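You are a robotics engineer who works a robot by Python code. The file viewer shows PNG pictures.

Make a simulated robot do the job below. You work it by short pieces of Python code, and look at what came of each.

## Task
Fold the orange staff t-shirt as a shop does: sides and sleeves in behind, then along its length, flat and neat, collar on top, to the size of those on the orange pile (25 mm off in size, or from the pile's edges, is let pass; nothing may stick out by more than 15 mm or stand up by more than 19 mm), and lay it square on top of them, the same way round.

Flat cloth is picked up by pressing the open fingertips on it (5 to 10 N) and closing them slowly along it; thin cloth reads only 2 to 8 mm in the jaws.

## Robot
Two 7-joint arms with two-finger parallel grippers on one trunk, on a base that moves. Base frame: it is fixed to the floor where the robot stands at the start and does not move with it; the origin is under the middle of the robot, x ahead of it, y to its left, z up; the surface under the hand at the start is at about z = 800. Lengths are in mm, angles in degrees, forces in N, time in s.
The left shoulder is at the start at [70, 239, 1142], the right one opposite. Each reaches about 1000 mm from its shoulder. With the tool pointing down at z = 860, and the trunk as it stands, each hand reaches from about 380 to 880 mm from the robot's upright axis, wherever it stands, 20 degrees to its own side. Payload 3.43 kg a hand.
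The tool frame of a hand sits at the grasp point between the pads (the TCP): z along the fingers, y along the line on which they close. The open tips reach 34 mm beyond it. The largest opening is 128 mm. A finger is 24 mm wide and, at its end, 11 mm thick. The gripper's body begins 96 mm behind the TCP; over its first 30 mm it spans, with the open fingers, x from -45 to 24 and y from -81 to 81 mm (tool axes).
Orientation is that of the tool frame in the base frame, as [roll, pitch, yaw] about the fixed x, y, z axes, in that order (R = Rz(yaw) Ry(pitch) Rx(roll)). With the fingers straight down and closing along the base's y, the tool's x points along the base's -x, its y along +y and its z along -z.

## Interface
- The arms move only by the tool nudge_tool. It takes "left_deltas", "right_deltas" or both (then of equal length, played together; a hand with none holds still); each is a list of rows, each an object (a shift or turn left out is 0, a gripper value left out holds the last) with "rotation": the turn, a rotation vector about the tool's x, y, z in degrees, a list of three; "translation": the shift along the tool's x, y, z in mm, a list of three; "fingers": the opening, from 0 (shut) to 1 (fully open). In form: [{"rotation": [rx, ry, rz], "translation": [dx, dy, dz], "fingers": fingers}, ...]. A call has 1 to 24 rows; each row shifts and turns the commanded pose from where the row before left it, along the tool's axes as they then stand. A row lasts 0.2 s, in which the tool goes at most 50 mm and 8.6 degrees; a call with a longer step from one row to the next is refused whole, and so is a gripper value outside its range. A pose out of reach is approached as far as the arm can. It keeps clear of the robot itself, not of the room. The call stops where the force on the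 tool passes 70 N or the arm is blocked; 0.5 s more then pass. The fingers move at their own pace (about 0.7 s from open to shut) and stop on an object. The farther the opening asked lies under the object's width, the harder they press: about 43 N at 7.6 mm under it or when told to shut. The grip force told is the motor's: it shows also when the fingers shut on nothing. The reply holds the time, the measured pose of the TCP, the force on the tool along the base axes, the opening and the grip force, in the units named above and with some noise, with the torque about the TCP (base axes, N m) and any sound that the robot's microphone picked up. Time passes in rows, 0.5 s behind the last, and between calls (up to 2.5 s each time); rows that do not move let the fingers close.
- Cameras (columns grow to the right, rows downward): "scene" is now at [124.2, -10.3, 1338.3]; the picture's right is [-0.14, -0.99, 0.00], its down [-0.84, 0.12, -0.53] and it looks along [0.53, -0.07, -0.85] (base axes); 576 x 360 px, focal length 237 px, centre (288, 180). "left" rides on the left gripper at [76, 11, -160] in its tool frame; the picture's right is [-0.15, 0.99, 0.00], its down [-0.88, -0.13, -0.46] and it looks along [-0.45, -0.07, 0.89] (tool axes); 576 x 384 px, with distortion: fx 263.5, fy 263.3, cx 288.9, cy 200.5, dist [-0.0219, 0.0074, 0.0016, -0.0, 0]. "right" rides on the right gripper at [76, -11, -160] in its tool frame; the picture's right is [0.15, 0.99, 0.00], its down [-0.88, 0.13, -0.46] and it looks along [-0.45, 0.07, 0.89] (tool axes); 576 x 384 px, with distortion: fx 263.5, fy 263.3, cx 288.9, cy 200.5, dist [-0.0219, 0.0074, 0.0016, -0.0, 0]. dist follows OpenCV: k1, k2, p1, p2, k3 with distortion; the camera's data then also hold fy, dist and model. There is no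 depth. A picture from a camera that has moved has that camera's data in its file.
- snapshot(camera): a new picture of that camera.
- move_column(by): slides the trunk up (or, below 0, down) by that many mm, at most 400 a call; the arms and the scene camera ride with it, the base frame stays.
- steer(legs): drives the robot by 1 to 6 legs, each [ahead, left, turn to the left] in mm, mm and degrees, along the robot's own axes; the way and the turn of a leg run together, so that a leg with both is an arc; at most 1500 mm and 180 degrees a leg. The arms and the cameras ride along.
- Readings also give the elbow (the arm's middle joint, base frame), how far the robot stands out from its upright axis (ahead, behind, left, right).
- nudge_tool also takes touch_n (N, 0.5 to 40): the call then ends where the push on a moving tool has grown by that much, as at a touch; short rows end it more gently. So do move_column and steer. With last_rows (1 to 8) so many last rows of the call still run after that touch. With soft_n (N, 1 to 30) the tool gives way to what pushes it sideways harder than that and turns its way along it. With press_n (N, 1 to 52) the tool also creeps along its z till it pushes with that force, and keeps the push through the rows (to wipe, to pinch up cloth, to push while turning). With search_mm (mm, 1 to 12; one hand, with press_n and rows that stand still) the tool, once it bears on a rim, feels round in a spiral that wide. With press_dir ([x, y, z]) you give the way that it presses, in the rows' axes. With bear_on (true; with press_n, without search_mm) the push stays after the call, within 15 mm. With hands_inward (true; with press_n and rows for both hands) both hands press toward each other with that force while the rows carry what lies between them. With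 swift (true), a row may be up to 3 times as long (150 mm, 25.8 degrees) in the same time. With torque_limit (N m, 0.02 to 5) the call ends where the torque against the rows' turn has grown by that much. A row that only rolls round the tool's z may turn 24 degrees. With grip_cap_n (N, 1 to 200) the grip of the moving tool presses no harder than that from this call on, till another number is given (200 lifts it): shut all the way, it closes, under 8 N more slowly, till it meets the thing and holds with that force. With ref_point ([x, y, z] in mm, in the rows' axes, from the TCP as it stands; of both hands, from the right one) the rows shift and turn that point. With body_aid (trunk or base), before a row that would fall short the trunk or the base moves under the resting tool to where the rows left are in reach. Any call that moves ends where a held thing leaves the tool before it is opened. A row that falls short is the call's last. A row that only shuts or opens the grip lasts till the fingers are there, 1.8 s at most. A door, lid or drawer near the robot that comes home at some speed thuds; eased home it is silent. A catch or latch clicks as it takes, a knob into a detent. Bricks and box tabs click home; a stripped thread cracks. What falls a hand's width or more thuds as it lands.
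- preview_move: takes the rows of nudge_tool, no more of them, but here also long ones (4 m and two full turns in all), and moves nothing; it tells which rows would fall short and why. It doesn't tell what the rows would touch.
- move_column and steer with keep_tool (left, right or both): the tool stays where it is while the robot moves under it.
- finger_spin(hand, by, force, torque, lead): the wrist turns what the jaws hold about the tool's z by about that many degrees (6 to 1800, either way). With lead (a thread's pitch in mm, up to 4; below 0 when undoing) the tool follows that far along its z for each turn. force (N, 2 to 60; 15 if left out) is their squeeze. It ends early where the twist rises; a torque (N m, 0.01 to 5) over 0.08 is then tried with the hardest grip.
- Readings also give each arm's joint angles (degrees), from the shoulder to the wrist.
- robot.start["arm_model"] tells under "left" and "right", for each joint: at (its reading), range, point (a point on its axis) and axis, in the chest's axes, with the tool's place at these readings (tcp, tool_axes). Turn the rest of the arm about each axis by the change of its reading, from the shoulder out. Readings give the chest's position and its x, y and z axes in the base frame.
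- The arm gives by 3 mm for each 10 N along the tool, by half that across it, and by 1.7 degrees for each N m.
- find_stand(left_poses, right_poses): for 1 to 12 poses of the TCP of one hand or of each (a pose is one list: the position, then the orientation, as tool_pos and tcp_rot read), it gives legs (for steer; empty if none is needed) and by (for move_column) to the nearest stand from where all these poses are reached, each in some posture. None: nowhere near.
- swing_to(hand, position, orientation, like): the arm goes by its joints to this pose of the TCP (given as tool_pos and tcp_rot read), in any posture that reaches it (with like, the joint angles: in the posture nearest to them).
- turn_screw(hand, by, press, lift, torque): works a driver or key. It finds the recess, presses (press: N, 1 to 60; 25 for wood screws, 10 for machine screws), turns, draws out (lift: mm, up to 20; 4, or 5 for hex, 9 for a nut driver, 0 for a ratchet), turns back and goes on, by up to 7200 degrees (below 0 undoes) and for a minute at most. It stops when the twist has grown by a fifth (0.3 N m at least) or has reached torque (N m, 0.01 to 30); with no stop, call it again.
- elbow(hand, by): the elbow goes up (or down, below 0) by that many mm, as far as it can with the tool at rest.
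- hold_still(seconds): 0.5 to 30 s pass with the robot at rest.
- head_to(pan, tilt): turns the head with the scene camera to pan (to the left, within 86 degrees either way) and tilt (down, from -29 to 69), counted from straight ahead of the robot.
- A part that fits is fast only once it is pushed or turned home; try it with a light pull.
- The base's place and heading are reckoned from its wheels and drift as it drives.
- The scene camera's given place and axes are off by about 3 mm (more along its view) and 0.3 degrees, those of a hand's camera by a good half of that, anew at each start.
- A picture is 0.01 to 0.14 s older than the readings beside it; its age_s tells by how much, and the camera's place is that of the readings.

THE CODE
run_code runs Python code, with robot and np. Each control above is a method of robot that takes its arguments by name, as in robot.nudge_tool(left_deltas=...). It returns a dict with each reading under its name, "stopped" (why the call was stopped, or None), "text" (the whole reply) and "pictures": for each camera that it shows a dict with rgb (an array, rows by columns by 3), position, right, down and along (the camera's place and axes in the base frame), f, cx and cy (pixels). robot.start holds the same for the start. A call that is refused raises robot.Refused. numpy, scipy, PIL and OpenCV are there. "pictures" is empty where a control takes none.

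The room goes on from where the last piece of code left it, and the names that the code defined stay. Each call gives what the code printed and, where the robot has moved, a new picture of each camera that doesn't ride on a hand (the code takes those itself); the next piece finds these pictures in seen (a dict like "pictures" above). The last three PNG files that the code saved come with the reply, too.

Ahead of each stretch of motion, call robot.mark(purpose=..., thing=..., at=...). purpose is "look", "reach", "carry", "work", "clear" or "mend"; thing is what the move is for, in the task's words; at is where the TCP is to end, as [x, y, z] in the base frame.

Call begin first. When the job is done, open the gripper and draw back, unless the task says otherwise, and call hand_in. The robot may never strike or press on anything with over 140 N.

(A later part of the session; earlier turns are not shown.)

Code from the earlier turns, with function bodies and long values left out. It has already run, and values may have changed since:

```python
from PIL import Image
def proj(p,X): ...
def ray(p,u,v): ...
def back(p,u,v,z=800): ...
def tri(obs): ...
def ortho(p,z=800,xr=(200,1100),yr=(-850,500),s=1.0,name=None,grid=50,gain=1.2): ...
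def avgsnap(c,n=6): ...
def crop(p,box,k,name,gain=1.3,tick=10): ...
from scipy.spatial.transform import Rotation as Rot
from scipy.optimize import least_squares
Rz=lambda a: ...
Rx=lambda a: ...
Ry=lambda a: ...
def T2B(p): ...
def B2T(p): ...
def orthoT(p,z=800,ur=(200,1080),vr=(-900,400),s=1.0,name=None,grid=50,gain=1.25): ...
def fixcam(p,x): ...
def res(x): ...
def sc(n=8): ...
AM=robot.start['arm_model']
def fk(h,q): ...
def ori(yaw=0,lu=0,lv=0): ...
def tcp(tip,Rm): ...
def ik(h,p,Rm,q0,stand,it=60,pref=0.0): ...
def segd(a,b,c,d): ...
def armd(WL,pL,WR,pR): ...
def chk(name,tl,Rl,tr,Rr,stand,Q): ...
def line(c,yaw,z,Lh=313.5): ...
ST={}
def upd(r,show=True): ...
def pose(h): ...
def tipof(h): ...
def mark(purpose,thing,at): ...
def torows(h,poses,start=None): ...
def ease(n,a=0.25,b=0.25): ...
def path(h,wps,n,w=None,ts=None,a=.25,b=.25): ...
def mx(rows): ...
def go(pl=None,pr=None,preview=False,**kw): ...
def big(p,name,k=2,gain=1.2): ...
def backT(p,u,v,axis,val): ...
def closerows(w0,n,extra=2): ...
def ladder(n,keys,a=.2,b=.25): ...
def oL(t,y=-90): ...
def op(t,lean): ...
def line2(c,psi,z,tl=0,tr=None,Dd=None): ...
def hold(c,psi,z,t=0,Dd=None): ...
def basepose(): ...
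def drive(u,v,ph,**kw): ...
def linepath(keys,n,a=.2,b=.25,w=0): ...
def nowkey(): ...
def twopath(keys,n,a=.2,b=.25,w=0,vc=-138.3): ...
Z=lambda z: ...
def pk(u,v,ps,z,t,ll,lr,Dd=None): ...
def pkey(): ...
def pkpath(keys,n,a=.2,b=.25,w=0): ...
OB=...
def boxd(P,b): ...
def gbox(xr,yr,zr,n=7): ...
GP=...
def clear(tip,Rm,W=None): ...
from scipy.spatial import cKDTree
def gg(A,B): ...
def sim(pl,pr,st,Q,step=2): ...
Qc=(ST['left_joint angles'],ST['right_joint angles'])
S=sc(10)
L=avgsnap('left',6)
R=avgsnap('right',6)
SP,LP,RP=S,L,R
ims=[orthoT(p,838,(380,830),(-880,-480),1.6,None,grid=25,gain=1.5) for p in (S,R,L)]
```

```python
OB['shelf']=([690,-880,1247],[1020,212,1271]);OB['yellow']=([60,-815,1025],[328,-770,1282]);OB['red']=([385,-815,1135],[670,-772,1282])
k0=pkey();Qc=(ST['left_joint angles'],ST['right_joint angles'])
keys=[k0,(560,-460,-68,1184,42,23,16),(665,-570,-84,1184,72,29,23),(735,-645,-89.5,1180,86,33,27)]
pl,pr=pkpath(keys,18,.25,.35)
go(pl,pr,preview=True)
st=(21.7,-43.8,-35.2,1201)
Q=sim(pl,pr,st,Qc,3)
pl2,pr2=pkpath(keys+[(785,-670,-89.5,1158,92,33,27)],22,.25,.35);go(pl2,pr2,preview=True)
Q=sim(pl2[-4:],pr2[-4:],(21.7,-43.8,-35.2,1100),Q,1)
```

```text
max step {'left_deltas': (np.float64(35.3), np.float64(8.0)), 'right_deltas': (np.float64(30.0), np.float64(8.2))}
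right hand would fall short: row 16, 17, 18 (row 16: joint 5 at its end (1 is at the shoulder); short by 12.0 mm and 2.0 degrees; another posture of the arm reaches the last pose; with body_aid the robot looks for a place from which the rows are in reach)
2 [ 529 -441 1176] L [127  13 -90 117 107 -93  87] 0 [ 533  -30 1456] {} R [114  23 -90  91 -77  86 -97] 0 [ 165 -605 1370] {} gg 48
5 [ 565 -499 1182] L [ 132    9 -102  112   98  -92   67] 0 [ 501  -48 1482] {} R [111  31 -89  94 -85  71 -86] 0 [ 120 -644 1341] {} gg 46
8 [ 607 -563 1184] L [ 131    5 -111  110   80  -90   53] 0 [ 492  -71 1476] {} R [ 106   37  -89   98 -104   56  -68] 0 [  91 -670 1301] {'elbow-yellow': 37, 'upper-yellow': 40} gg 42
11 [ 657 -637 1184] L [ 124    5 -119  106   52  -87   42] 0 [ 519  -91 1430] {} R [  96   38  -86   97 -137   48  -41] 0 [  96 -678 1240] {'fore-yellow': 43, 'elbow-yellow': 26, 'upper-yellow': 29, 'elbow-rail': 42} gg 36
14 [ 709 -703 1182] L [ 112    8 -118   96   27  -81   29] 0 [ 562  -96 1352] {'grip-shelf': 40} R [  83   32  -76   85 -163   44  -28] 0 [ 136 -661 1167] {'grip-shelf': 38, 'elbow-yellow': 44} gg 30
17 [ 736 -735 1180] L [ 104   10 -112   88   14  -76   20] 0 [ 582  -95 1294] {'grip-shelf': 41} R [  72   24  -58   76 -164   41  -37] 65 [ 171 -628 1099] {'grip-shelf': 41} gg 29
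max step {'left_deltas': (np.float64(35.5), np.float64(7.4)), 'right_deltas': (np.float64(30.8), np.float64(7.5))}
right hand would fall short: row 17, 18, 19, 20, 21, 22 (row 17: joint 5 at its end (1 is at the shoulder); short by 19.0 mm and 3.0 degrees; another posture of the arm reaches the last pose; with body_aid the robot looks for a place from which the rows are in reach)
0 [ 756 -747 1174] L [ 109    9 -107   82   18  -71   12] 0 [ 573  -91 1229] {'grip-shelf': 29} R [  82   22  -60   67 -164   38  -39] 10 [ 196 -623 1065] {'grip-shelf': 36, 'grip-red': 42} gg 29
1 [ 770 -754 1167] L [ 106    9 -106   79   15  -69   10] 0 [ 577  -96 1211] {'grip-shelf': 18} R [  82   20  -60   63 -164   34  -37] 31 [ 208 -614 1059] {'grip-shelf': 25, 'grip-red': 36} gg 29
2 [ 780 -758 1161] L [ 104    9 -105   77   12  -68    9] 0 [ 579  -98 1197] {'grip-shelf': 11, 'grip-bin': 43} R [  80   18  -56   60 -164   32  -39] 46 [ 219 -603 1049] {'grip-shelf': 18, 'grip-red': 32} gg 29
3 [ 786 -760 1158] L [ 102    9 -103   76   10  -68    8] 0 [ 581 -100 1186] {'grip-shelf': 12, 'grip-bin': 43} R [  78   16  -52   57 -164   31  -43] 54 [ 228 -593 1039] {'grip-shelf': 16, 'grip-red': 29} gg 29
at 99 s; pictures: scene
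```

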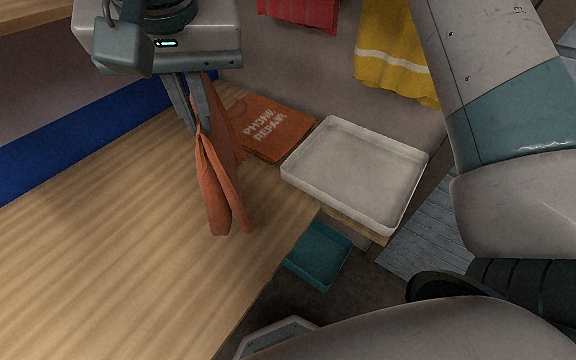

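```python
def swivel(h,tip,Rm,q,st,n=14,sgn=-1,dz=30):
    p=tcp(tip,Rm);out=[];q=np.array(q,float)
    rg0=[list(x) for x in AM[h]['range']]
    u0,v0,ph,zc=st;Rb=Rz(ph);pc=Rb.T@(p-[u0,v0,zc])-[4.7,0,0];Rc=Rb.T@Rm
    def f(q,ze):
        t,Rr,pts,ax=fk(h,q);return np.r_[t-pc,300*Rot.from_matrix(Rc@Rr.T).as_rotvec(),(pts[3][2]+zc-ze)*.3]
    for ze in n:
        s=least_squares(f,q,args=(ze,));q=s.x
        W=(fk(h,q)[2]+[4.7,0,0])@Rb.T+[u0,v0,zc]
        print('  elbow',np.round(W[3]).astype(int),'q',np.round(q).astype(int),round(s.cost,1),clear(tip,Rm,W))
for zc in (1200,1100,1030):
    st=(21.7,-43.8,-35.2,zc)
    for key in [(785,-670,-89.5,1158,90,33,27),(785,-670,-89.5,1158,78,33,27),(455,-670,-89.5,868,30,22,16)]:
        print(zc,key);A,B=pk(*key)
        swivel('right',*B,[85,25,-75,70,-160,35,-30],st,n=[zc-20,zc-80,zc-130,zc-170])
```

```text
1200 (785, -670, -89.5, 1158, 90, 33, 27)
  elbow [ 207 -616 1180] q [  87   21  -92   57 -188   28    8] 0.0 {'grip-shelf': 12, 'grip-bin': 43, 'grip-red': 29}
  elbow [ 210 -605 1120] q [  77   19  -67   57 -184   27  -19] 0.0 {'grip-shelf': 12, 'grip-bin': 43, 'grip-red': 29}
  elbow [ 224 -575 1070] q [  69   14  -44   57 -179   27  -46] 0.0 {'grip-shelf': 12, 'grip-bin': 43, 'grip-red': 29}
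  elbow [ 256 -516 1030] q [  62    3  -16   57 -173   28  -80] 0.0 {'grip-shelf': 12, 'grip-bin': 43, 'grip-red': 29}
1200 (785, -670, -89.5, 1158, 78, 33, 27)
  elbow [ 214 -611 1180] q [  86   20  -80   56 -157   32  -35] 0.0 {'grip-shelf': 0, 'grip-bin': 16, 'grip-red': 29, 'grip-rail': 43}
  elbow [ 227 -590 1120] q [  76   16  -54   56 -161   37  -57] 0.0 {'grip-shelf': 0, 'grip-bin': 16, 'grip-red': 29, 'grip-rail': 43}
  elbow [ 257 -539 1070] q [  68    6  -25   56 -168   41  -81] 0.0 {'grip-shelf': 0, 'grip-bin': 16, 'grip-red': 29, 'grip-rail': 43}
  elbow [ 288 -485 1052] q [  65   -4   -2   57 -175   43 -100] 26.0 {'grip-shelf': 0, 'grip-bin': 16, 'grip-red': 29, 'grip-rail': 43}
1200 (455, -670, -89.5, 868, 30, 22, 16)
  elbow [  -1 -704 1180] q [  87   51 -103   95 -119   51  -65] 0.0 {'grip-yellow': 18, 'wrist-yellow': 24, 'fore-yellow': 20, 'elbow-yellow': 24, 'upper-yellow': 27, 'grip-tray': 37}
  elbow [ -11 -699 1120] q [  73   52  -81   95 -123   60  -72] 0.0 {'grip-yellow': 18, 'wrist-yellow': 24, 'fore-yellow': 26, 'elbow-yellow': 36, 'upper-yellow': 39, 'grip-tray': 37}
  elbow [ -12 -686 1070] q [  61   49  -63   95 -128   68  -78] 0.0 {'grip-yellow': 18, 'wrist-yellow': 24, 'fore-yellow': 35, 'grip-tray': 37}
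  elbow [  -6 -670 1030] q [  53   46  -50   95 -132   74  -83] 0.0 {'grip-yellow': 18, 'wrist-yellow': 24, 'fore-yellow': 35, 'grip-tray': 37}
1100 (785, -670, -89.5, 1158, 90, 33, 27)
  elbow [ 217 -608 1080] q [  85   19  -68   57 -168   30  -31] 0.0 {'grip-shelf': 12, 'grip-bin': 43, 'grip-red': 29}
  elbow [ 242 -575 1020] q [  75   12  -39   57 -168   33  -58] 0.0 {'grip-shelf': 12, 'grip-bin': 43, 'grip-red': 29}
  elbow [ 295 -491  981] q [  69   -4   -1   58 -173   37  -96] 6.1 {'grip-shelf': 12, 'grip-bin': 43, 'grip-red': 29}
  elbow [ 294 -490  975] q [  68   -4   -2   59 -173   37  -96] 106.2 {'grip-shelf': 12, 'grip-bin': 43, 'grip-red': 29}
1100 (785, -670, -89.5, 1158, 78, 33, 27)
  elbow [ 241 -586 1080] q [  84   14  -52   53 -153   42  -64] 0.0 {'grip-shelf': 0, 'grip-bin': 16, 'grip-red': 29, 'grip-rail': 43}
  elbow [ 305 -495 1024] q [  75   -4   -1   53 -175   49  -99] 0.7 {'grip-shelf': 0, 'grip-bin': 16, 'grip-red': 29, 'grip-rail': 43}
  elbow [ 303 -494 1014] q [  74   -4   -1   55 -175   50  -99] 108.1 {'grip-shelf': 0, 'grip-bin': 16, 'grip-red': 29, 'grip-rail': 43}
  elbow [ 302 -493 1008] q [  73   -4   -1   57 -175   50  -99] 327.5 {'grip-shelf': 0, 'grip-bin': 16, 'grip-red': 29, 'grip-rail': 43}
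1100 (455, -670, -89.5, 868, 30, 22, 16)
  elbow [ -12 -706 1080] q [  85   53  -84   97 -115   66  -73] 0.0 {'grip-yellow': 18, 'wrist-yellow': 24, 'fore-yellow': 20, 'elbow-yellow': 31, 'upper-yellow': 34, 'grip-tray': 37}
  elbow [  -5 -698 1020] q [  71   50  -63   97 -121   76  -79] 0.0 {'grip-yellow': 18, 'wrist-yellow': 24, 'fore-yellow': 26, 'elbow-yellow': 32, 'upper-yellow': 35, 'grip-tray': 37}
  elbow [  10 -683  970] q [  61   46  -47   97 -126   85  -84] 0.0 {'grip-yellow': 18, 'wrist-yellow': 24, 'fore-yellow': 35, 'grip-tray': 37}
  elbow [  30 -663  930] q [  55   40  -34   97 -132   91  -90] 0.0 {'grip-yellow': 18, 'wrist-yellow': 24, 'fore-yellow': 35, 'grip-tray': 37, 'fore-tray': 32, 'elbow-tray': 15, 'upper-tray': 18}
1030 (785, -670, -89.5, 1158, 90, 33, 27)
  elbow [ 246 -582 1010] q [  84   13  -46   54 -162   35  -58] 0.0 {'grip-shelf': 12, 'grip-bin': 43, 'grip-red': 29}
  elbow [ 305 -497  962] q [  76   -4   -1   54 -173   41  -95] 8.3 {'grip-shelf': 12, 'grip-bin': 43, 'grip-red': 29}
  elbow [ 304 -496  954] q [  75   -4   -1   56 -173   41  -95] 156.8 {'grip-shelf': 12, 'grip-bin': 43, 'grip-red': 29, 'elbow-tray': 40, 'upper-tray': 43}
  elbow [ 303 -495  948] q [  74   -4   -1   57 -174   41  -95] 411.2 {'grip-shelf': 12, 'grip-bin': 43, 'grip-red': 29, 'elbow-tray': 33, 'upper-tray': 36}
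1030 (785, -670, -89.5, 1158, 78, 33, 27)
  elbow [ 311 -498 1014] q [  83   -5    0   47 -175   51  -99] 0.7 {'grip-shelf': 0, 'grip-bin': 16, 'grip-red': 29, 'grip-rail': 43}
  elbow [ 310 -497 1000] q [  81   -5   -1   50 -176   52  -99] 144.5 {'grip-shelf': 0, 'grip-bin': 16, 'grip-red': 29, 'grip-rail': 43}
  elbow [ 309 -497  990] q [  80   -5   -1   53 -176   52  -99] 459.5 {'grip-shelf': 0, 'grip-bin': 16, 'grip-red': 29, 'grip-rail': 43}
  elbow [ 309 -497  983] q [  79   -5   -1   54 -176   53  -99] 842.8 {'grip-shelf': 0, 'grip-bin': 16, 'grip-red': 29, 'grip-rail': 43}
1030 (455, -670, -89.5, 868, 30, 22, 16)
  elbow [  -2 -705 1010] q [  84   51  -71   96 -113   78  -78] 0.0 {'grip-yellow': 18, 'wrist-yellow': 24, 'fore-yellow': 20, 'elbow-yellow': 26, 'upper-yellow': 29, 'grip-tray': 37}
  elbow [  19 -694  950] q [  71   47  -51   96 -120   88  -83] 0.0 {'grip-yellow': 18, 'wrist-yellow': 24, 'fore-yellow': 31, 'grip-tray': 37, 'elbow-tray': 35, 'upper-tray': 38}
  elbow [  48 -674  900] q [  63   40  -35   96 -129   97  -89] 0.0 {'grip-yellow': 18, 'wrist-yellow': 24, 'fore-yellow': 35, 'grip-tray': 37, 'fore-tray': 2, 'elbow-tray': -15, 'upper-tray': -12}
  elbow [  83 -647  860] q [  58   32  -21   96 -138  105  -97] 0.0 {'grip-yellow': 18, 'wrist-yellow': 24, 'fore-yellow': 35, 'grip-tray': 37, 'fore-tray': -38, 'elbow-tray': -55, 'upper-tray': -52}
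at 99 s; pictures: none, as the robot has not moved
```

```python
k0=pkey()
for t,lr,ll in [(76,27,33),(76,22,29),(80,22,29),(72,24,30)]:
    keys=[k0,(560,-460,-68,1186,38,22,15),(665,-570,-84,1188,62,ll-4,lr-4),(730,-645,-89.5,1182,t-4,ll,lr)]
    pl2,pr2=pkpath(keys+[(772,-670,-89.5,1158,t,ll,lr)],22,.25,.35);print(t,lr);go(pl2,pr2,preview=True)
    for i in (-6,-4,-2,-1): print('   ',np.round(pr2[i][0]),clear(*pl2[i][:2]),clear(*pr2[i][:2]),gg(pl2[i],pr2[i]))
```

```text
76 27
max step {'left_deltas': (np.float64(33.1), np.float64(6.9)), 'right_deltas': (np.float64(28.1), np.float64(7.1))}
every row is in reach
    [ 719. -724. 1184.] {'grip-shelf': 28} {'grip-shelf': 27} 29
    [ 748. -747. 1175.] {'grip-shelf': 15, 'grip-bin': 35} {'grip-shelf': 22, 'grip-bin': 42, 'grip-red': 42} 29
    [ 767. -757. 1162.] {'grip-shelf': 0, 'grip-bin': 19} {'grip-shelf': 3, 'grip-bin': 26, 'grip-red': 32} 29
    [ 773. -760. 1158.] {'grip-shelf': 0, 'grip-bin': 17} {'grip-shelf': 0, 'grip-bin': 22, 'grip-red': 29, 'grip-rail': 43} 29
76 22
max step {'left_deltas': (np.float64(33.3), np.float64(6.5)), 'right_deltas': (np.float64(27.9), np.float64(6.5))}
every row is in reach
    [ 719. -724. 1184.] {'grip-shelf': 28} {'grip-shelf': 27} 39
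    [ 748. -747. 1175.] {'grip-shelf': 21, 'grip-bin': 40} {'grip-shelf': 29, 'grip-red': 30, 'grip-rail': 44} 38
    [ 767. -757. 1162.] {'grip-shelf': 2, 'grip-bin': 24} {'grip-shelf': 10, 'grip-bin': 32, 'grip-red': 20, 'wrist-red': 40, 'grip-rail': 33} 38
    [ 773. -760. 1158.] {'grip-shelf': 0, 'grip-bin': 21} {'grip-shelf': 5, 'grip-bin': 28, 'grip-red': 17, 'wrist-red': 38, 'grip-rail': 31} 38
80 22
max step {'left_deltas': (np.float64(33.3), np.float64(6.3)), 'right_deltas': (np.float64(27.9), np.float64(6.3))}
every row is in reach
    [ 719. -724. 1184.] {'grip-shelf': 31} {'grip-shelf': 31} 39
    [ 748. -747. 1175.] {'grip-shelf': 26} {'grip-shelf': 34, 'grip-red': 30, 'grip-rail': 44} 38
    [ 767. -757. 1162.] {'grip-shelf': 9, 'grip-bin': 33} {'grip-shelf': 17, 'grip-bin': 40, 'grip-red': 20, 'wrist-red': 40, 'grip-rail': 33} 38
    [ 773. -760. 1158.] {'grip-shelf': 5, 'grip-bin': 30} {'grip-shelf': 12, 'grip-bin': 37, 'grip-red': 17, 'wrist-red': 38, 'grip-rail': 31} 38
72 24
max step {'left_deltas': (np.float64(33.2), np.float64(6.9)), 'right_deltas': (np.float64(28.1), np.float64(7.0))}
every row is in reach
    [ 719. -724. 1184.] {'grip-shelf': 25} {'grip-shelf': 24} 33
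    [ 748. -747. 1175.] {'grip-shelf': 14, 'grip-bin': 31} {'grip-shelf': 21, 'grip-bin': 38, 'grip-red': 35} 33
    [ 767. -757. 1162.] {'grip-shelf': 0, 'grip-bin': 15} {'grip-shelf': 1, 'grip-bin': 22, 'grip-red': 25, 'grip-rail': 38} 33
    [ 773. -760. 1158.] {'grip-shelf': 0, 'wrist-shelf': 43, 'grip-bin': 11} {'grip-shelf': 0, 'grip-bin': 17, 'grip-red': 22, 'wrist-red': 44, 'grip-rail': 36} 33
at 99 s; pictures: scene
```

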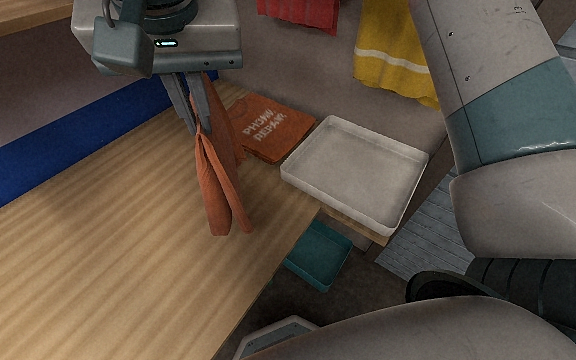

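```python
keys=[pkey(),(560,-460,-68,1186,40,21,14),(665,-575,-84,1188,66,25,18),(728,-655,-89.5,1182,77,28,22)]
pl,pr=pkpath(keys,19,.25,.4)
rr=go(pl,pr,preview=True)
Q=sim(pl,pr,(21.7,-43.8,-35.2,1201),(ST['left_joint angles'],ST['right_joint angles']),6)
if 'every row' in rr['text']:
    mark('carry','orange staff t-shirt',[697,-732,1190])
    r=go(pl,pr)
    S=sc(2);L=avgsnap('left',2);R=avgsnap('right',2);big(L,'b.png',1.5,1.5);big(R,'c.png',1.5,1.5);big(S,'a.png',2,1.4)
```

```text
max step {'left_deltas': (np.float64(36.3), np.float64(7.4)), 'right_deltas': (np.float64(30.6), np.float64(7.4))}
every row is in reach
5 [ 560 -491 1183] L [ 131    9 -101  111  101  -92   68] 0 [ 504  -44 1480] {} R [112  30 -90  93 -82  74 -89] 0 [ 128 -638 1348] {} gg 46
11 [ 653 -632 1188] L [ 125    4 -116  102   62  -86   40] 0 [ 511  -92 1439] {} R [ 100   38  -88   92 -119   46  -56] 0 [  95 -675 1267] {'elbow-yellow': 29, 'upper-yellow': 32, 'elbow-rail': 44} gg 43
17 [ 725 -739 1183] L [ 107    6 -111   85   29  -78   20] 0 [ 561 -117 1321] {'grip-shelf': 33} R [  87   31  -79   75 -149   36  -40] 0 [ 145 -657 1193] {'grip-shelf': 32, 'grip-red': 36} gg 36
max step {'left_deltas': (np.float64(36.3), np.float64(7.4)), 'right_deltas': (np.float64(30.6), np.float64(7.4))}
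t 103.7 stopped None
left tip [ 726.6 -566.2 1181.8] z [ 0.86 -0.46 -0.2 ] y [ 0.23 -0.    0.97] F [2.7 2.5 1. ] w 6.7 g 31.8 q [ 114    2 -121   85   35  -72   28] elb [ 536. -126. 1365.]
right tip [ 728.3 -745.8 1182. ] z [ 0.91 -0.37 -0.21] y [0.23 0.   0.97] F [-4.7  1.9 -4.2] w 5.5 g 27.2 q [  85   30  -74   75 -150   39  -43] elb [ 147. -658. 1177.]
base [26.5, -41.1, -28.6] chest [31.3, -47.4, 1202.0]
  > left joints allow a turn about the tool's z of: [220.0, -220.0]
  > right joints allow a turn about the tool's z of: [270.0, -180.0]
  > stops so far: 1
at 105 s; pictures: scene, b.png, c.png, a.png
```

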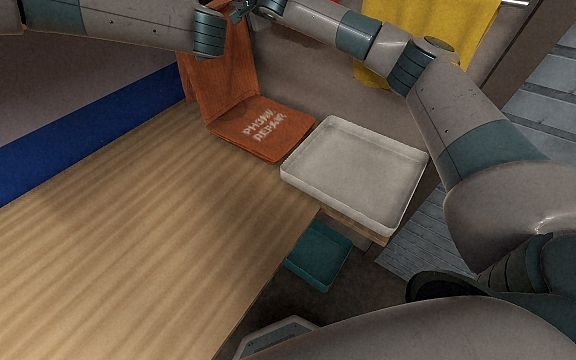

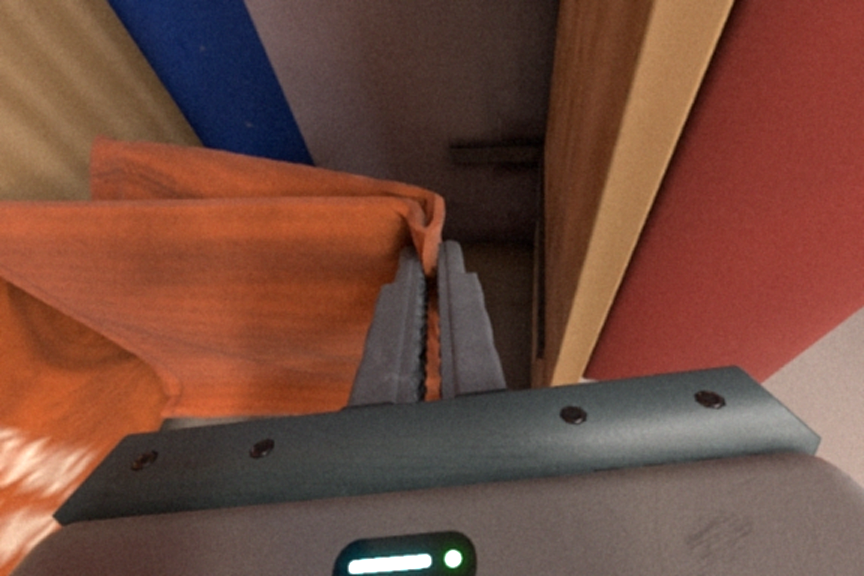

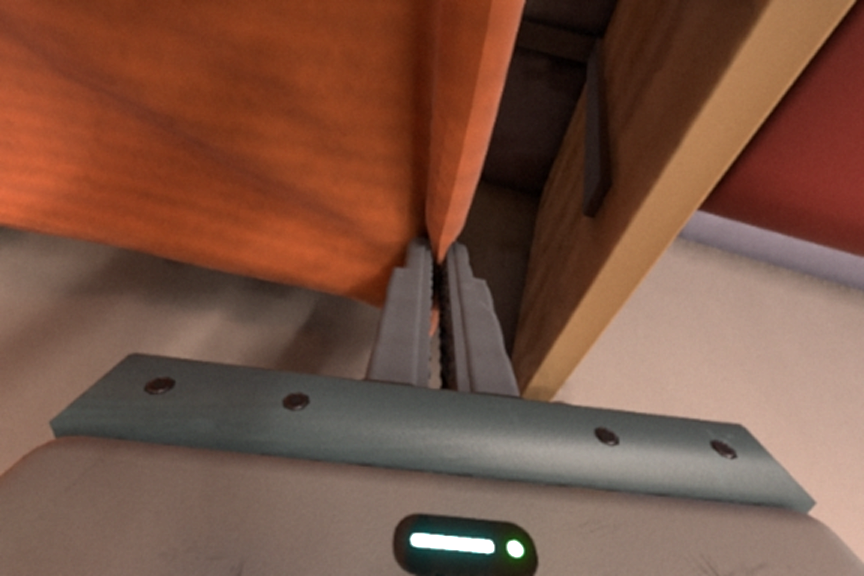

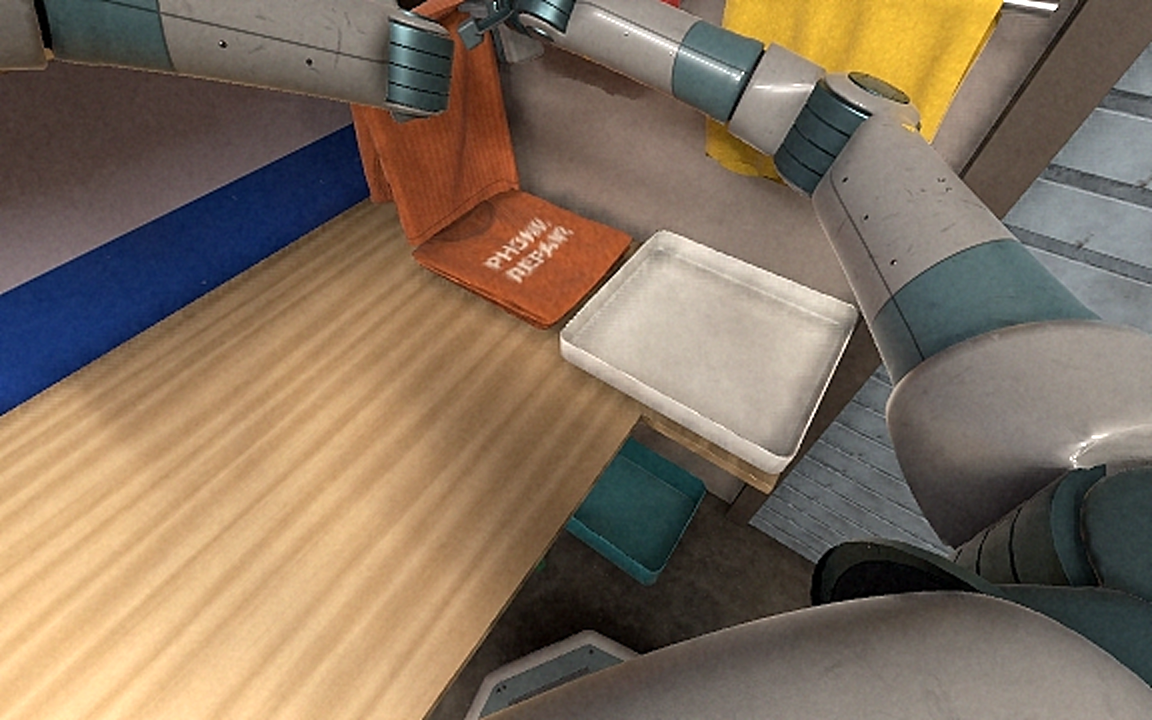

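```python
S=sc(8);L=avgsnap('left',6);R=avgsnap('right',6)
crop(S,(165,30,335,170),6,'a.png',gain=1.7);crop(L,(0,70,200,310),4,'b.png',gain=1.5)
def planeof(p,a,b):
    o,d1=ray(p,*a);_,d2=ray(p,*b);n=B2T(np.cross(d1,d2));return n/np.linalg.norm(n),B2T(o)
pls=[planeof(L,(652/1.5,2/1.5),(552/1.5,382/1.5)),planeof(R,(771/1.5,2/1.5),(523/1.5,395/1.5)),planeof(SP,(0,36),(70,17))]
for n,o in pls: print(np.round(n,2),[ (v,round((n@o-n[1]*v-n[2]*1252)/n[0])) for v in (-450,-600,-750)])
for v in(-550,-700):
    A=np.array([[n[0],n[2]] for n,o in pls]);b=np.array([n@o-n[1]*v for n,o in pls]);print(v,np.linalg.lstsq(A,b,rcond=None)[0])
```

```text
[ 0.23 -0.   -0.97] [(-450, 710), (-600, 709), (-750, 707)]
[ 0.33 -0.   -0.94] [(-450, 709), (-600, 708), (-750, 706)]
[-0.25  0.02 -0.97] [(-450, 678), (-600, 668), (-750, 658)]
-550 [ 691.77539038 1246.92771423]
-700 [ 686.16894588 1245.73336383]
at 105 s; pictures: a.png, b.png
```

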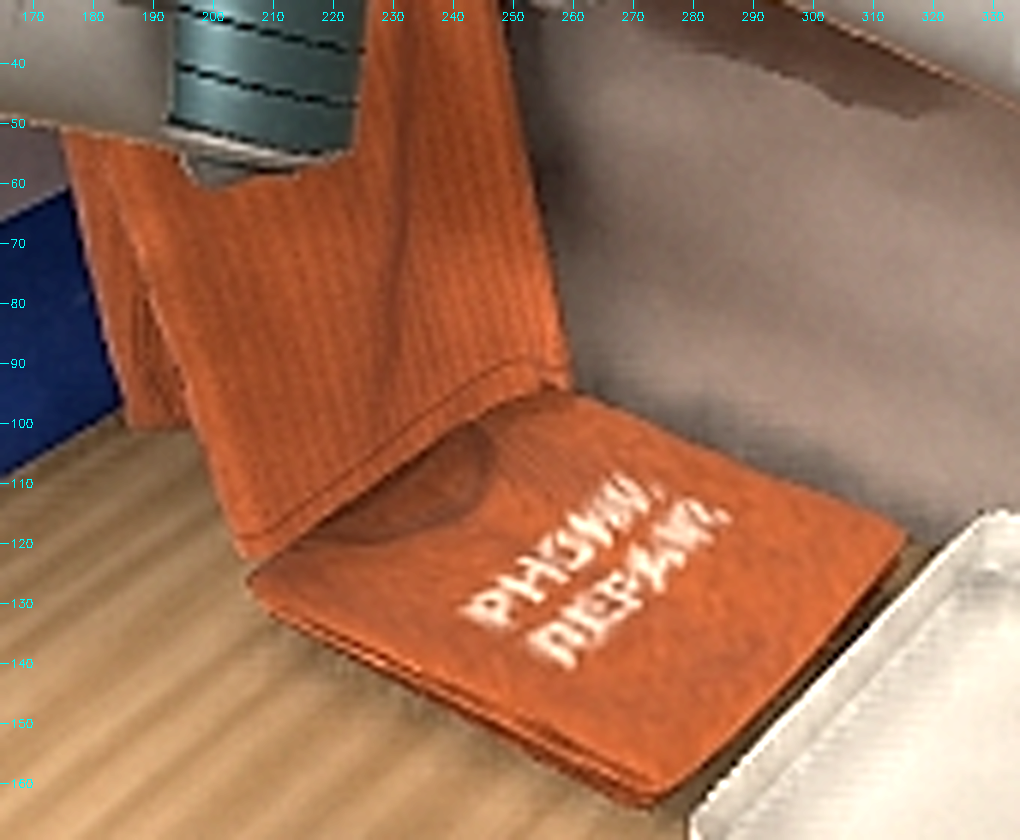

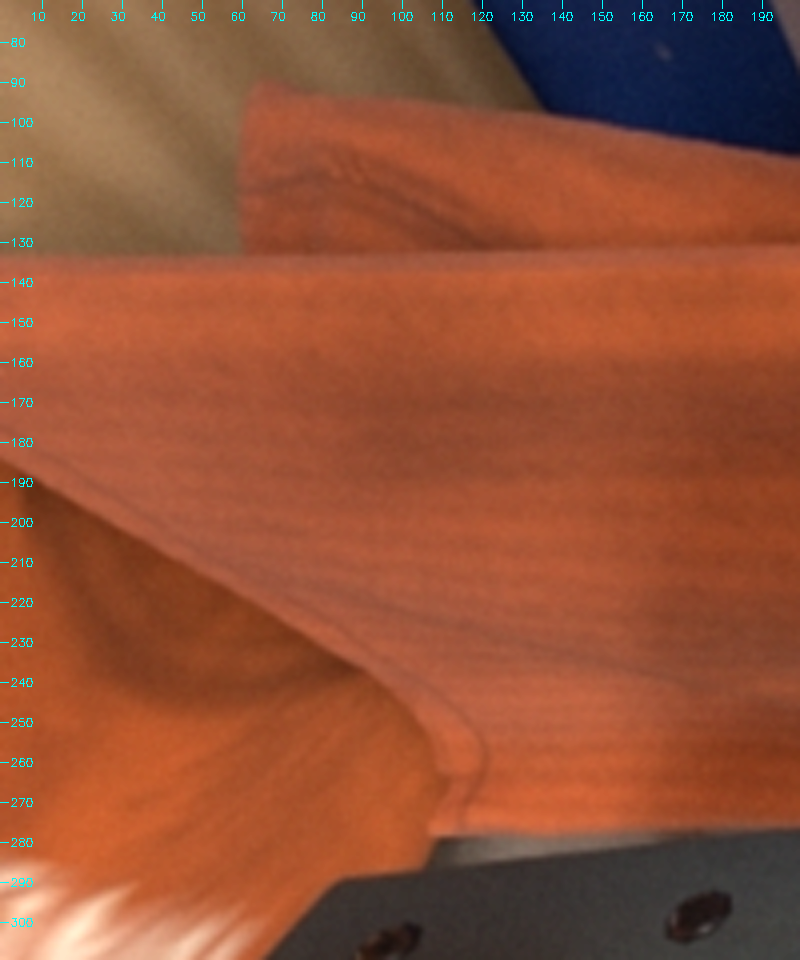

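```python
def triT(obs):
    X,e=tri(obs);return np.round(B2T(X)),e
print('hem right',triT([(S,259.5,94.5),(L,107,278)]))
print('shoulder B',triT([(S,186.5,100.5),(L,63,92)]))
# hem left corner: lies on the left edge's plane seen by the left camera
n,o=planeof(L,(0,133.5),(190,131));o2,d=ray(S,206.5,122.5);o2=B2T(o2);d=B2T(d);print('hem left',np.round(o2+d*((o-o2)@n)/(d@n)))
n,o=planeof(L,(0,185),(85,234));o2,d=ray(S,228,109);o2=B2T(o2);d=B2T(d);print('hem mid',np.round(o2+d*((o-o2)@n)/(d@n)))
for z in (850,870,890): print(z,np.round(B2T(back(S,206.5,122.5,z))),np.round(B2T(back(S,228,109,z))),np.round(B2T(back(S,259.5,94.5,z))))
print('pile corner',[np.round(B2T(back(S,*a,836))) for a in[(206,126),(273,160),(315.5,119)]])
```

```text
hem right (array([ 676., -772.,  870.]), [array([ 0.1, -0.2]), array([-0.6, -0.3])])
shoulder B (array([ 812., -540.,  918.]), [array([-0.,  0.]), array([0. , 0.1])])
hem left [ 767. -559.  829.]
hem mid [ 714. -631.  869.]
850 [ 743. -544.  850.] [ 735. -648.  850.] [ 697. -793.  850.]
870 [ 720. -530.  870.] [ 712. -630.  870.] [ 676. -770.  870.]
890 [ 697. -516.  890.] [ 690. -612.  890.] [ 654. -747.  890.]
pile corner [array([ 746., -539.,  836.]), array([ 442., -545.,  836.]), array([ 436., -804.,  836.])]
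at 105 s; pictures: none, as the robot has not moved
```

```python
OB['shelf']=([692,-880,1247],[1020,212,1271])
Qc=(ST['left_joint angles'],ST['right_joint angles'])
for t,z in [(84,1140),(82,1136),(80,1132)]:
    keys=[pkey(),(748,-662,-89.5,1162,t-3,28,22),(768,-666,-89.5,z+5,t-.5,28,22),(802,-667,-89.5,z,t,28,22)]
    pl,pr=pkpath(keys,8,.3,.4);print(t,z);go(pl,pr,preview=True)
    for i in range(2,8): print('   ',np.round(pr[i][0]),clear(*pl[i][:2]),clear(*pr[i][:2]))
```

```text
84 1140
max step {'left_deltas': (np.float64(16.4), np.float64(1.9)), 'right_deltas': (np.float64(16.4), np.float64(1.9))}
every row is in reach
    [ 751. -752. 1160.] {'grip-shelf': 32} {'grip-shelf': 39, 'grip-red': 25, 'grip-rail': 38}
    [ 762. -755. 1149.] {'grip-shelf': 24} {'grip-shelf': 31, 'grip-red': 22, 'wrist-red': 43, 'grip-rail': 37}
    [ 774. -756. 1144.] {'grip-shelf': 17} {'grip-shelf': 22, 'grip-red': 21, 'wrist-red': 41, 'grip-rail': 38}
    [ 788. -757. 1141.] {'grip-shelf': 14, 'grip-bin': 42} {'grip-shelf': 15, 'grip-red': 21, 'wrist-red': 41, 'grip-rail': 39}
    [ 798. -757. 1140.] {'grip-shelf': 14, 'grip-bin': 39} {'grip-shelf': 14, 'grip-bin': 41, 'grip-red': 20, 'wrist-red': 41, 'grip-rail': 39}
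    [ 803. -757. 1140.] {'grip-shelf': 14, 'grip-bin': 39} {'grip-shelf': 13, 'grip-bin': 39, 'grip-red': 20, 'wrist-red': 41, 'grip-rail': 39}
82 1136
max step {'left_deltas': (np.float64(17.2), np.float64(1.6)), 'right_deltas': (np.float64(17.2), np.float64(1.6))}
every row is in reach
    [ 751. -752. 1159.] {'grip-shelf': 28} {'grip-shelf': 35, 'grip-red': 25, 'grip-rail': 38}
    [ 762. -755. 1146.] {'grip-shelf': 21} {'grip-shelf': 27, 'grip-red': 22, 'wrist-red': 43, 'grip-rail': 36}
    [ 773. -756. 1140.] {'grip-shelf': 16} {'grip-shelf': 20, 'grip-red': 21, 'wrist-red': 41, 'grip-rail': 38}
    [ 787. -757. 1137.] {'grip-shelf': 14, 'grip-bin': 42} {'grip-shelf': 14, 'grip-bin': 44, 'grip-red': 21, 'wrist-red': 41, 'grip-rail': 38}
    [ 797. -757. 1136.] {'grip-shelf': 14, 'grip-bin': 40} {'grip-shelf': 14, 'grip-bin': 40, 'grip-red': 20, 'wrist-red': 41, 'grip-rail': 39}
    [ 803. -757. 1136.] {'grip-shelf': 13, 'grip-bin': 39} {'grip-shelf': 13, 'grip-bin': 39, 'grip-red': 20, 'wrist-red': 41, 'grip-rail': 39}
80 1132
max step {'left_deltas': (np.float64(18.1), np.float64(1.5)), 'right_deltas': (np.float64(18.1), np.float64(1.5))}
every row is in reach
    [ 752. -753. 1158.] {'grip-shelf': 24} {'grip-shelf': 30, 'grip-red': 25, 'grip-rail': 38}
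    [ 761. -755. 1143.] {'grip-shelf': 18} {'grip-shelf': 24, 'grip-red': 22, 'wrist-red': 43, 'grip-rail': 36}
    [ 772. -756. 1136.] {'grip-shelf': 15} {'grip-shelf': 18, 'grip-red': 21, 'wrist-red': 41, 'grip-rail': 37}
    [ 786. -757. 1133.] {'grip-shelf': 15, 'grip-bin': 41} {'grip-shelf': 14, 'grip-bin': 43, 'grip-red': 21, 'wrist-red': 41, 'grip-rail': 38}
    [ 797. -757. 1132.] {'grip-shelf': 14, 'grip-bin': 40} {'grip-shelf': 13, 'grip-bin': 40, 'grip-red': 20, 'wrist-red': 41, 'grip-rail': 39}
    [ 803. -757. 1132.] {'grip-shelf': 13, 'grip-bin': 39} {'grip-shelf': 13, 'grip-bin': 39, 'grip-red': 20, 'wrist-red': 41, 'grip-rail': 39}
at 105 s; pictures: scene
```

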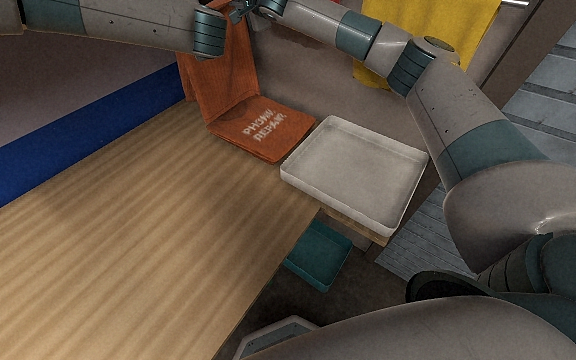

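```python
keys=[pkey(),(756,-662,-89.5,1166,83,28,22),(778,-666,-89.5,1146,85,28,22),(818,-667,-89.5,1142,85.5,28,22)]
pl,pr=pkpath(keys,8,.2,.2);rr=go(pl,pr,preview=True)
for i in range(1,8): print('   ',np.round(pr[i][0]),clear(*pl[i][:2]),clear(*pr[i][:2]))
if 'every row' in rr['text']:
    mark('carry','orange staff t-shirt',[787,-744,1145])
    r=go(pl,pr,touch_n=7)
    S=sc(4);L=avgsnap('left',3);R=avgsnap('right',3);big(L,'b.png',1.5,1.5);big(R,'c.png',1.5,1.5);crop(S,(150,10,335,170),5,'a.png',gain=1.7)
```

```text
max step {'left_deltas': (np.float64(16.5), np.float64(3.0)), 'right_deltas': (np.float64(16.5), np.float64(3.0))}
every row is in reach
    [ 748. -750. 1172.] {'grip-shelf': 36} {'grip-shelf': 42, 'grip-red': 27, 'grip-rail': 40}
    [ 760. -752. 1164.] {'grip-shelf': 27} {'grip-shelf': 33, 'grip-red': 25, 'grip-rail': 38}
    [ 770. -755. 1152.] {'grip-shelf': 19} {'grip-shelf': 25, 'grip-red': 23, 'wrist-red': 43, 'grip-rail': 37}
    [ 782. -756. 1145.] {'grip-shelf': 14, 'grip-bin': 44} {'grip-shelf': 18, 'grip-red': 21, 'wrist-red': 41, 'grip-rail': 38}
    [ 796. -756. 1143.] {'grip-shelf': 14, 'grip-bin': 40} {'grip-shelf': 14, 'grip-bin': 42, 'grip-red': 21, 'wrist-red': 41, 'grip-rail': 39}
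    [ 811. -757. 1142.] {'grip-shelf': 14, 'grip-bin': 38} {'grip-shelf': 14, 'grip-bin': 38, 'grip-red': 21, 'wrist-red': 41, 'grip-rail': 40}
    [ 819. -757. 1142.] {'grip-shelf': 13, 'grip-bin': 38} {'grip-shelf': 13, 'grip-bin': 38, 'grip-red': 23, 'wrist-red': 41, 'grip-rail': 40}
max step {'left_deltas': (np.float64(16.5), np.float64(3.0)), 'right_deltas': (np.float64(16.5), np.float64(3.0))}
t 110.0 stopped None
left tip [ 817.8 -576.2 1142.5] z [ 0.89 -0.46 -0.06] y [0.08 0.01 1.  ] F [-0.2 -1.1  0. ] w 6.7 g 31.6 q [ 104    3 -124   71   19  -66   28] elb [ 558. -135. 1291.]
right tip [ 818.8 -756.3 1142.7] z [ 0.93 -0.37 -0.07] y [0.08 0.   1.  ] F [-0.1  0.5  0.6] w 5.5 g 27.1 q [  76   14  -57   49 -164   21  -50] elb [ 237. -582. 1115.]
base [26.5, -41.1, -28.6] chest [32.0, -47.1, 1202.2]
  > left joints allow a turn about the tool's z of: [210.0, -220.0]
  > right joints allow a turn about the tool's z of: [300.0, -130.0]
  > stops so far: 1
at 111 s; pictures: scene, b.png, c.png, a.png
```

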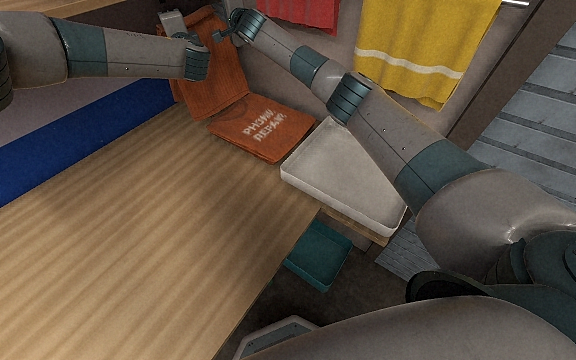

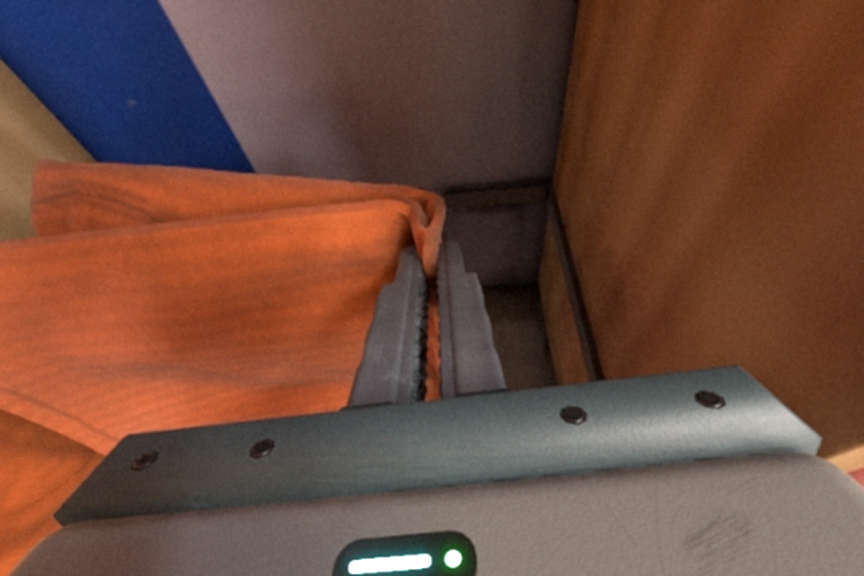

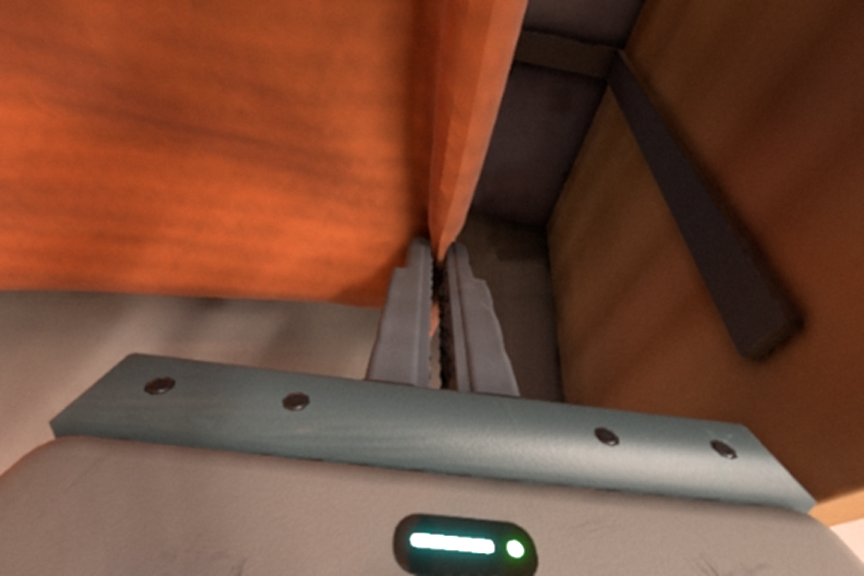

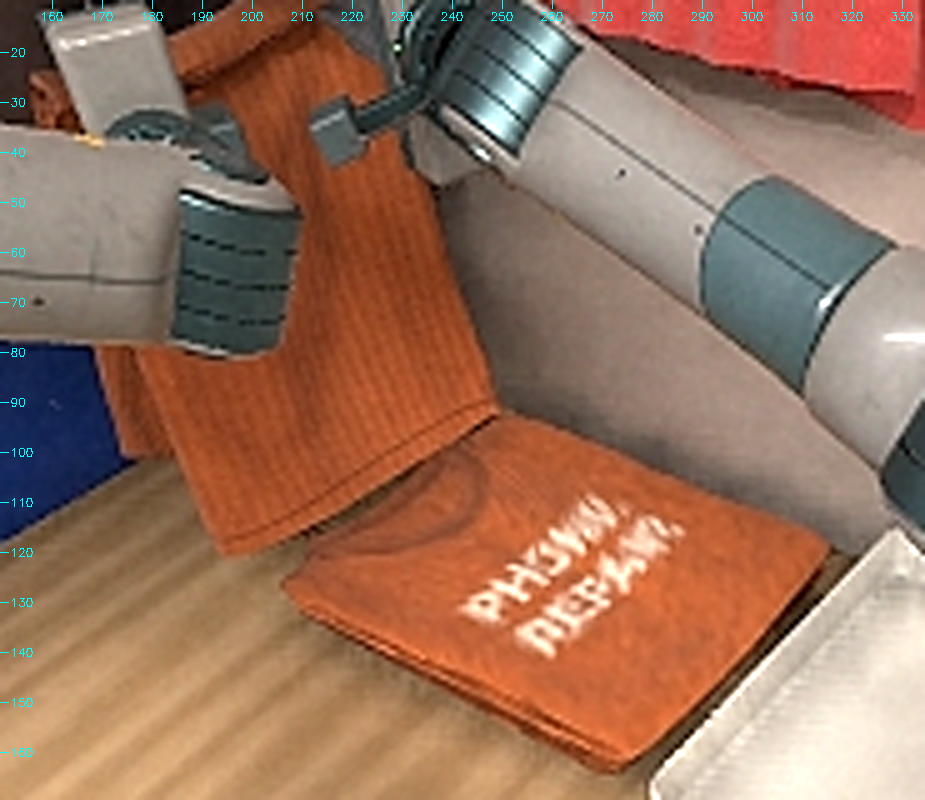

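```python
V=-667;PS=-89.5
keys=[pkey(),(765,V,PS,1134,83,28,22),(700,V,PS,1107,74,28,22),(625,V,PS,1058,62,27,22),(555,V,PS,998,50,25,20),(503,V,PS,935,40,23,18),(474,V,PS,880,33,22,17)]
pl,pr=pkpath(keys,24,.15,.25);rr=go(pl,pr,preview=True)
Q=sim(pl,pr,(21.7,-43.8,-35.2,1202),(ST['left_joint angles'],ST['right_joint angles']),2)
```

```text
max step {'left_deltas': (np.float64(21.4), np.float64(3.1)), 'right_deltas': (np.float64(21.3), np.float64(3.1))}
every row is in reach
1 [ 800 -756 1141] L [  99    5 -114   71   14  -69   20] 0 [ 569 -129 1258] {'grip-shelf': 15, 'grip-bin': 40} R [  72   14  -50   52 -161   23  -59] 0 [ 227 -581 1095] {'grip-shelf': 15, 'grip-bin': 42, 'grip-red': 21, 'wrist-red': 41, 'grip-rail': 40} gg 36
3 [ 761 -757 1133] L [  96    5 -107   77   13  -76   17] 0 [ 572 -127 1242] {'grip-shelf': 32} R [  68   19  -46   64 -159   31  -63] 0 [ 193 -601 1068] {'grip-shelf': 36, 'grip-red': 20, 'wrist-red': 41, 'grip-rail': 41} gg 36
5 [ 720 -757 1117] L [  94    5 -102   81   16  -81   15] 0 [ 571 -131 1228] {} R [  66   25  -47   73 -155   40  -64] 0 [ 157 -624 1063] {'grip-red': 20, 'wrist-red': 41, 'grip-rail': 44} gg 36
7 [ 681 -757 1096] L [ 92   4 -98  85  19 -85  15] 0 [ 567 -137 1215] {} R [  66   30  -51   80 -151   46  -63] 0 [ 123 -645 1070] {'grip-red': 17, 'wrist-red': 41} gg 36
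9 [ 645 -757 1072] L [ 90   3 -95  87  23 -88  17] 0 [ 560 -147 1203] {} R [  67   35  -55   86 -147   51  -63] 0 [  93 -662 1080] {'grip-red': 21, 'wrist-red': 41, 'elbow-yellow': 43} gg 34
11 [ 609 -757 1046] L [ 89   1 -94  88  26 -91  20] 0 [ 552 -157 1193] {} R [  68   40  -59   90 -143   54  -63] 0 [  66 -675 1091] {'grip-red': 20, 'wrist-red': 40, 'elbow-yellow': 29, 'upper-yellow': 32} gg 33
13 [ 576 -757 1017] L [ 88  -1 -94  88  31 -92  23] 0 [ 543 -168 1184] {} R [  69   44  -63   93 -138   57  -64] 0 [  41 -685 1102] {'grip-red': 18, 'wrist-red': 37, 'fore-yellow': 39, 'elbow-yellow': 22, 'upper-yellow': 25} gg 34
15 [ 545 -757  986] L [ 86  -3 -94  88  35 -92  27] 0 [ 534 -177 1175] {} R [  70   47  -67   95 -134   58  -66] 0 [  21 -691 1109] {'grip-red': 16, 'wrist-red': 37, 'grip-yellow': 37, 'fore-yellow': 33, 'elbow-yellow': 23, 'upper-yellow': 26} gg 35
17 [ 516 -757  953] L [ 85  -4 -95  88  38 -91  30] 0 [ 525 -186 1164] {} R [  71   49  -71   96 -130   59  -68] 0 [   6 -695 1113] {'grip-red': 22, 'wrist-red': 41, 'grip-yellow': 25, 'fore-yellow': 31, 'elbow-yellow': 27, 'upper-yellow': 30} gg 36
19 [ 494 -757  918] L [ 83  -5 -96  86  41 -89  33] 0 [ 518 -190 1150] {} R [  71   50  -74   96 -128   60  -69] 0 [  -2 -696 1114] {'grip-red': 32, 'grip-yellow': 22, 'wrist-yellow': 39, 'fore-yellow': 29, 'elbow-yellow': 31, 'upper-yellow': 34} gg 37
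21 [ 480 -757  893] L [ 82  -6 -96  86  42 -87  34] 0 [ 514 -192 1138] {} R [  71   50  -77   95 -127   60  -70] 0 [  -4 -696 1114] {'grip-red': 41, 'grip-yellow': 24, 'wrist-yellow': 36, 'fore-yellow': 29, 'elbow-yellow': 32, 'upper-yellow': 35} gg 38
23 [ 475 -757  880] L [ 81  -6 -97  85  42 -86  35] 0 [ 513 -192 1133] {} R [  71   50  -79   95 -127   60  -70] 0 [  -4 -696 1115] {'grip-yellow': 25, 'wrist-yellow': 35, 'fore-yellow': 28, 'elbow-yellow': 32, 'upper-yellow': 35} gg 38
at 111 s; pictures: scene
```

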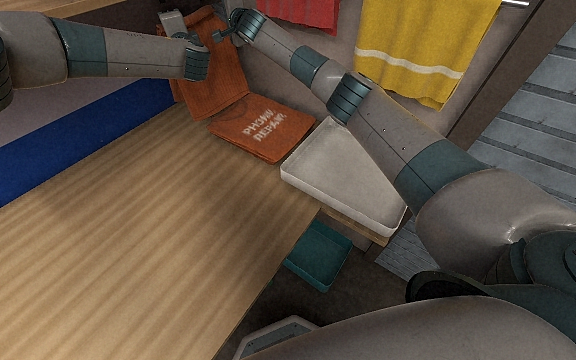

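```python
mark('carry','orange staff t-shirt',[457,-747,907])
r=go(pl,pr)
S=sc(8);L=avgsnap('left',4);R=avgsnap('right',4);big(L,'b.png',1.5,1.5);big(R,'c.png',1.5,1.5);crop(S,(170,60,345,190),6,'a.png',gain=1.7)
```

```text
max step {'left_deltas': (np.float64(21.4), np.float64(3.1)), 'right_deltas': (np.float64(21.3), np.float64(3.1))}
t 116.9 stopped None
left tip [ 472.6 -576.5  880.1] z [ 0.51 -0.37 -0.78] y [0.84 0.   0.54] F [-1.  -1.3 -0.2] w 6.7 g 30.8 q [  88   -7 -105   87   50  -80   42] elb [ 514. -199. 1182.]
right tip [ 475.1 -757.4  878.9] z [ 0.52 -0.29 -0.8 ] y [0.84 0.01 0.55] F [ 2.  -0.8  1.1] w 5.5 g 26.7 q [  69   50  -74   96 -128   62  -70] elb [  -7. -697. 1102.]
base [26.5, -41.1, -28.6] chest [29.9, -47.9, 1201.2]
  > left joints allow a turn about the tool's z of: [200.0, -180.0]
  > right joints allow a turn about the tool's z of: [290.0, -110.0]
  > stops so far: 1
at 117 s; pictures: scene, b.png, c.png, a.png
```

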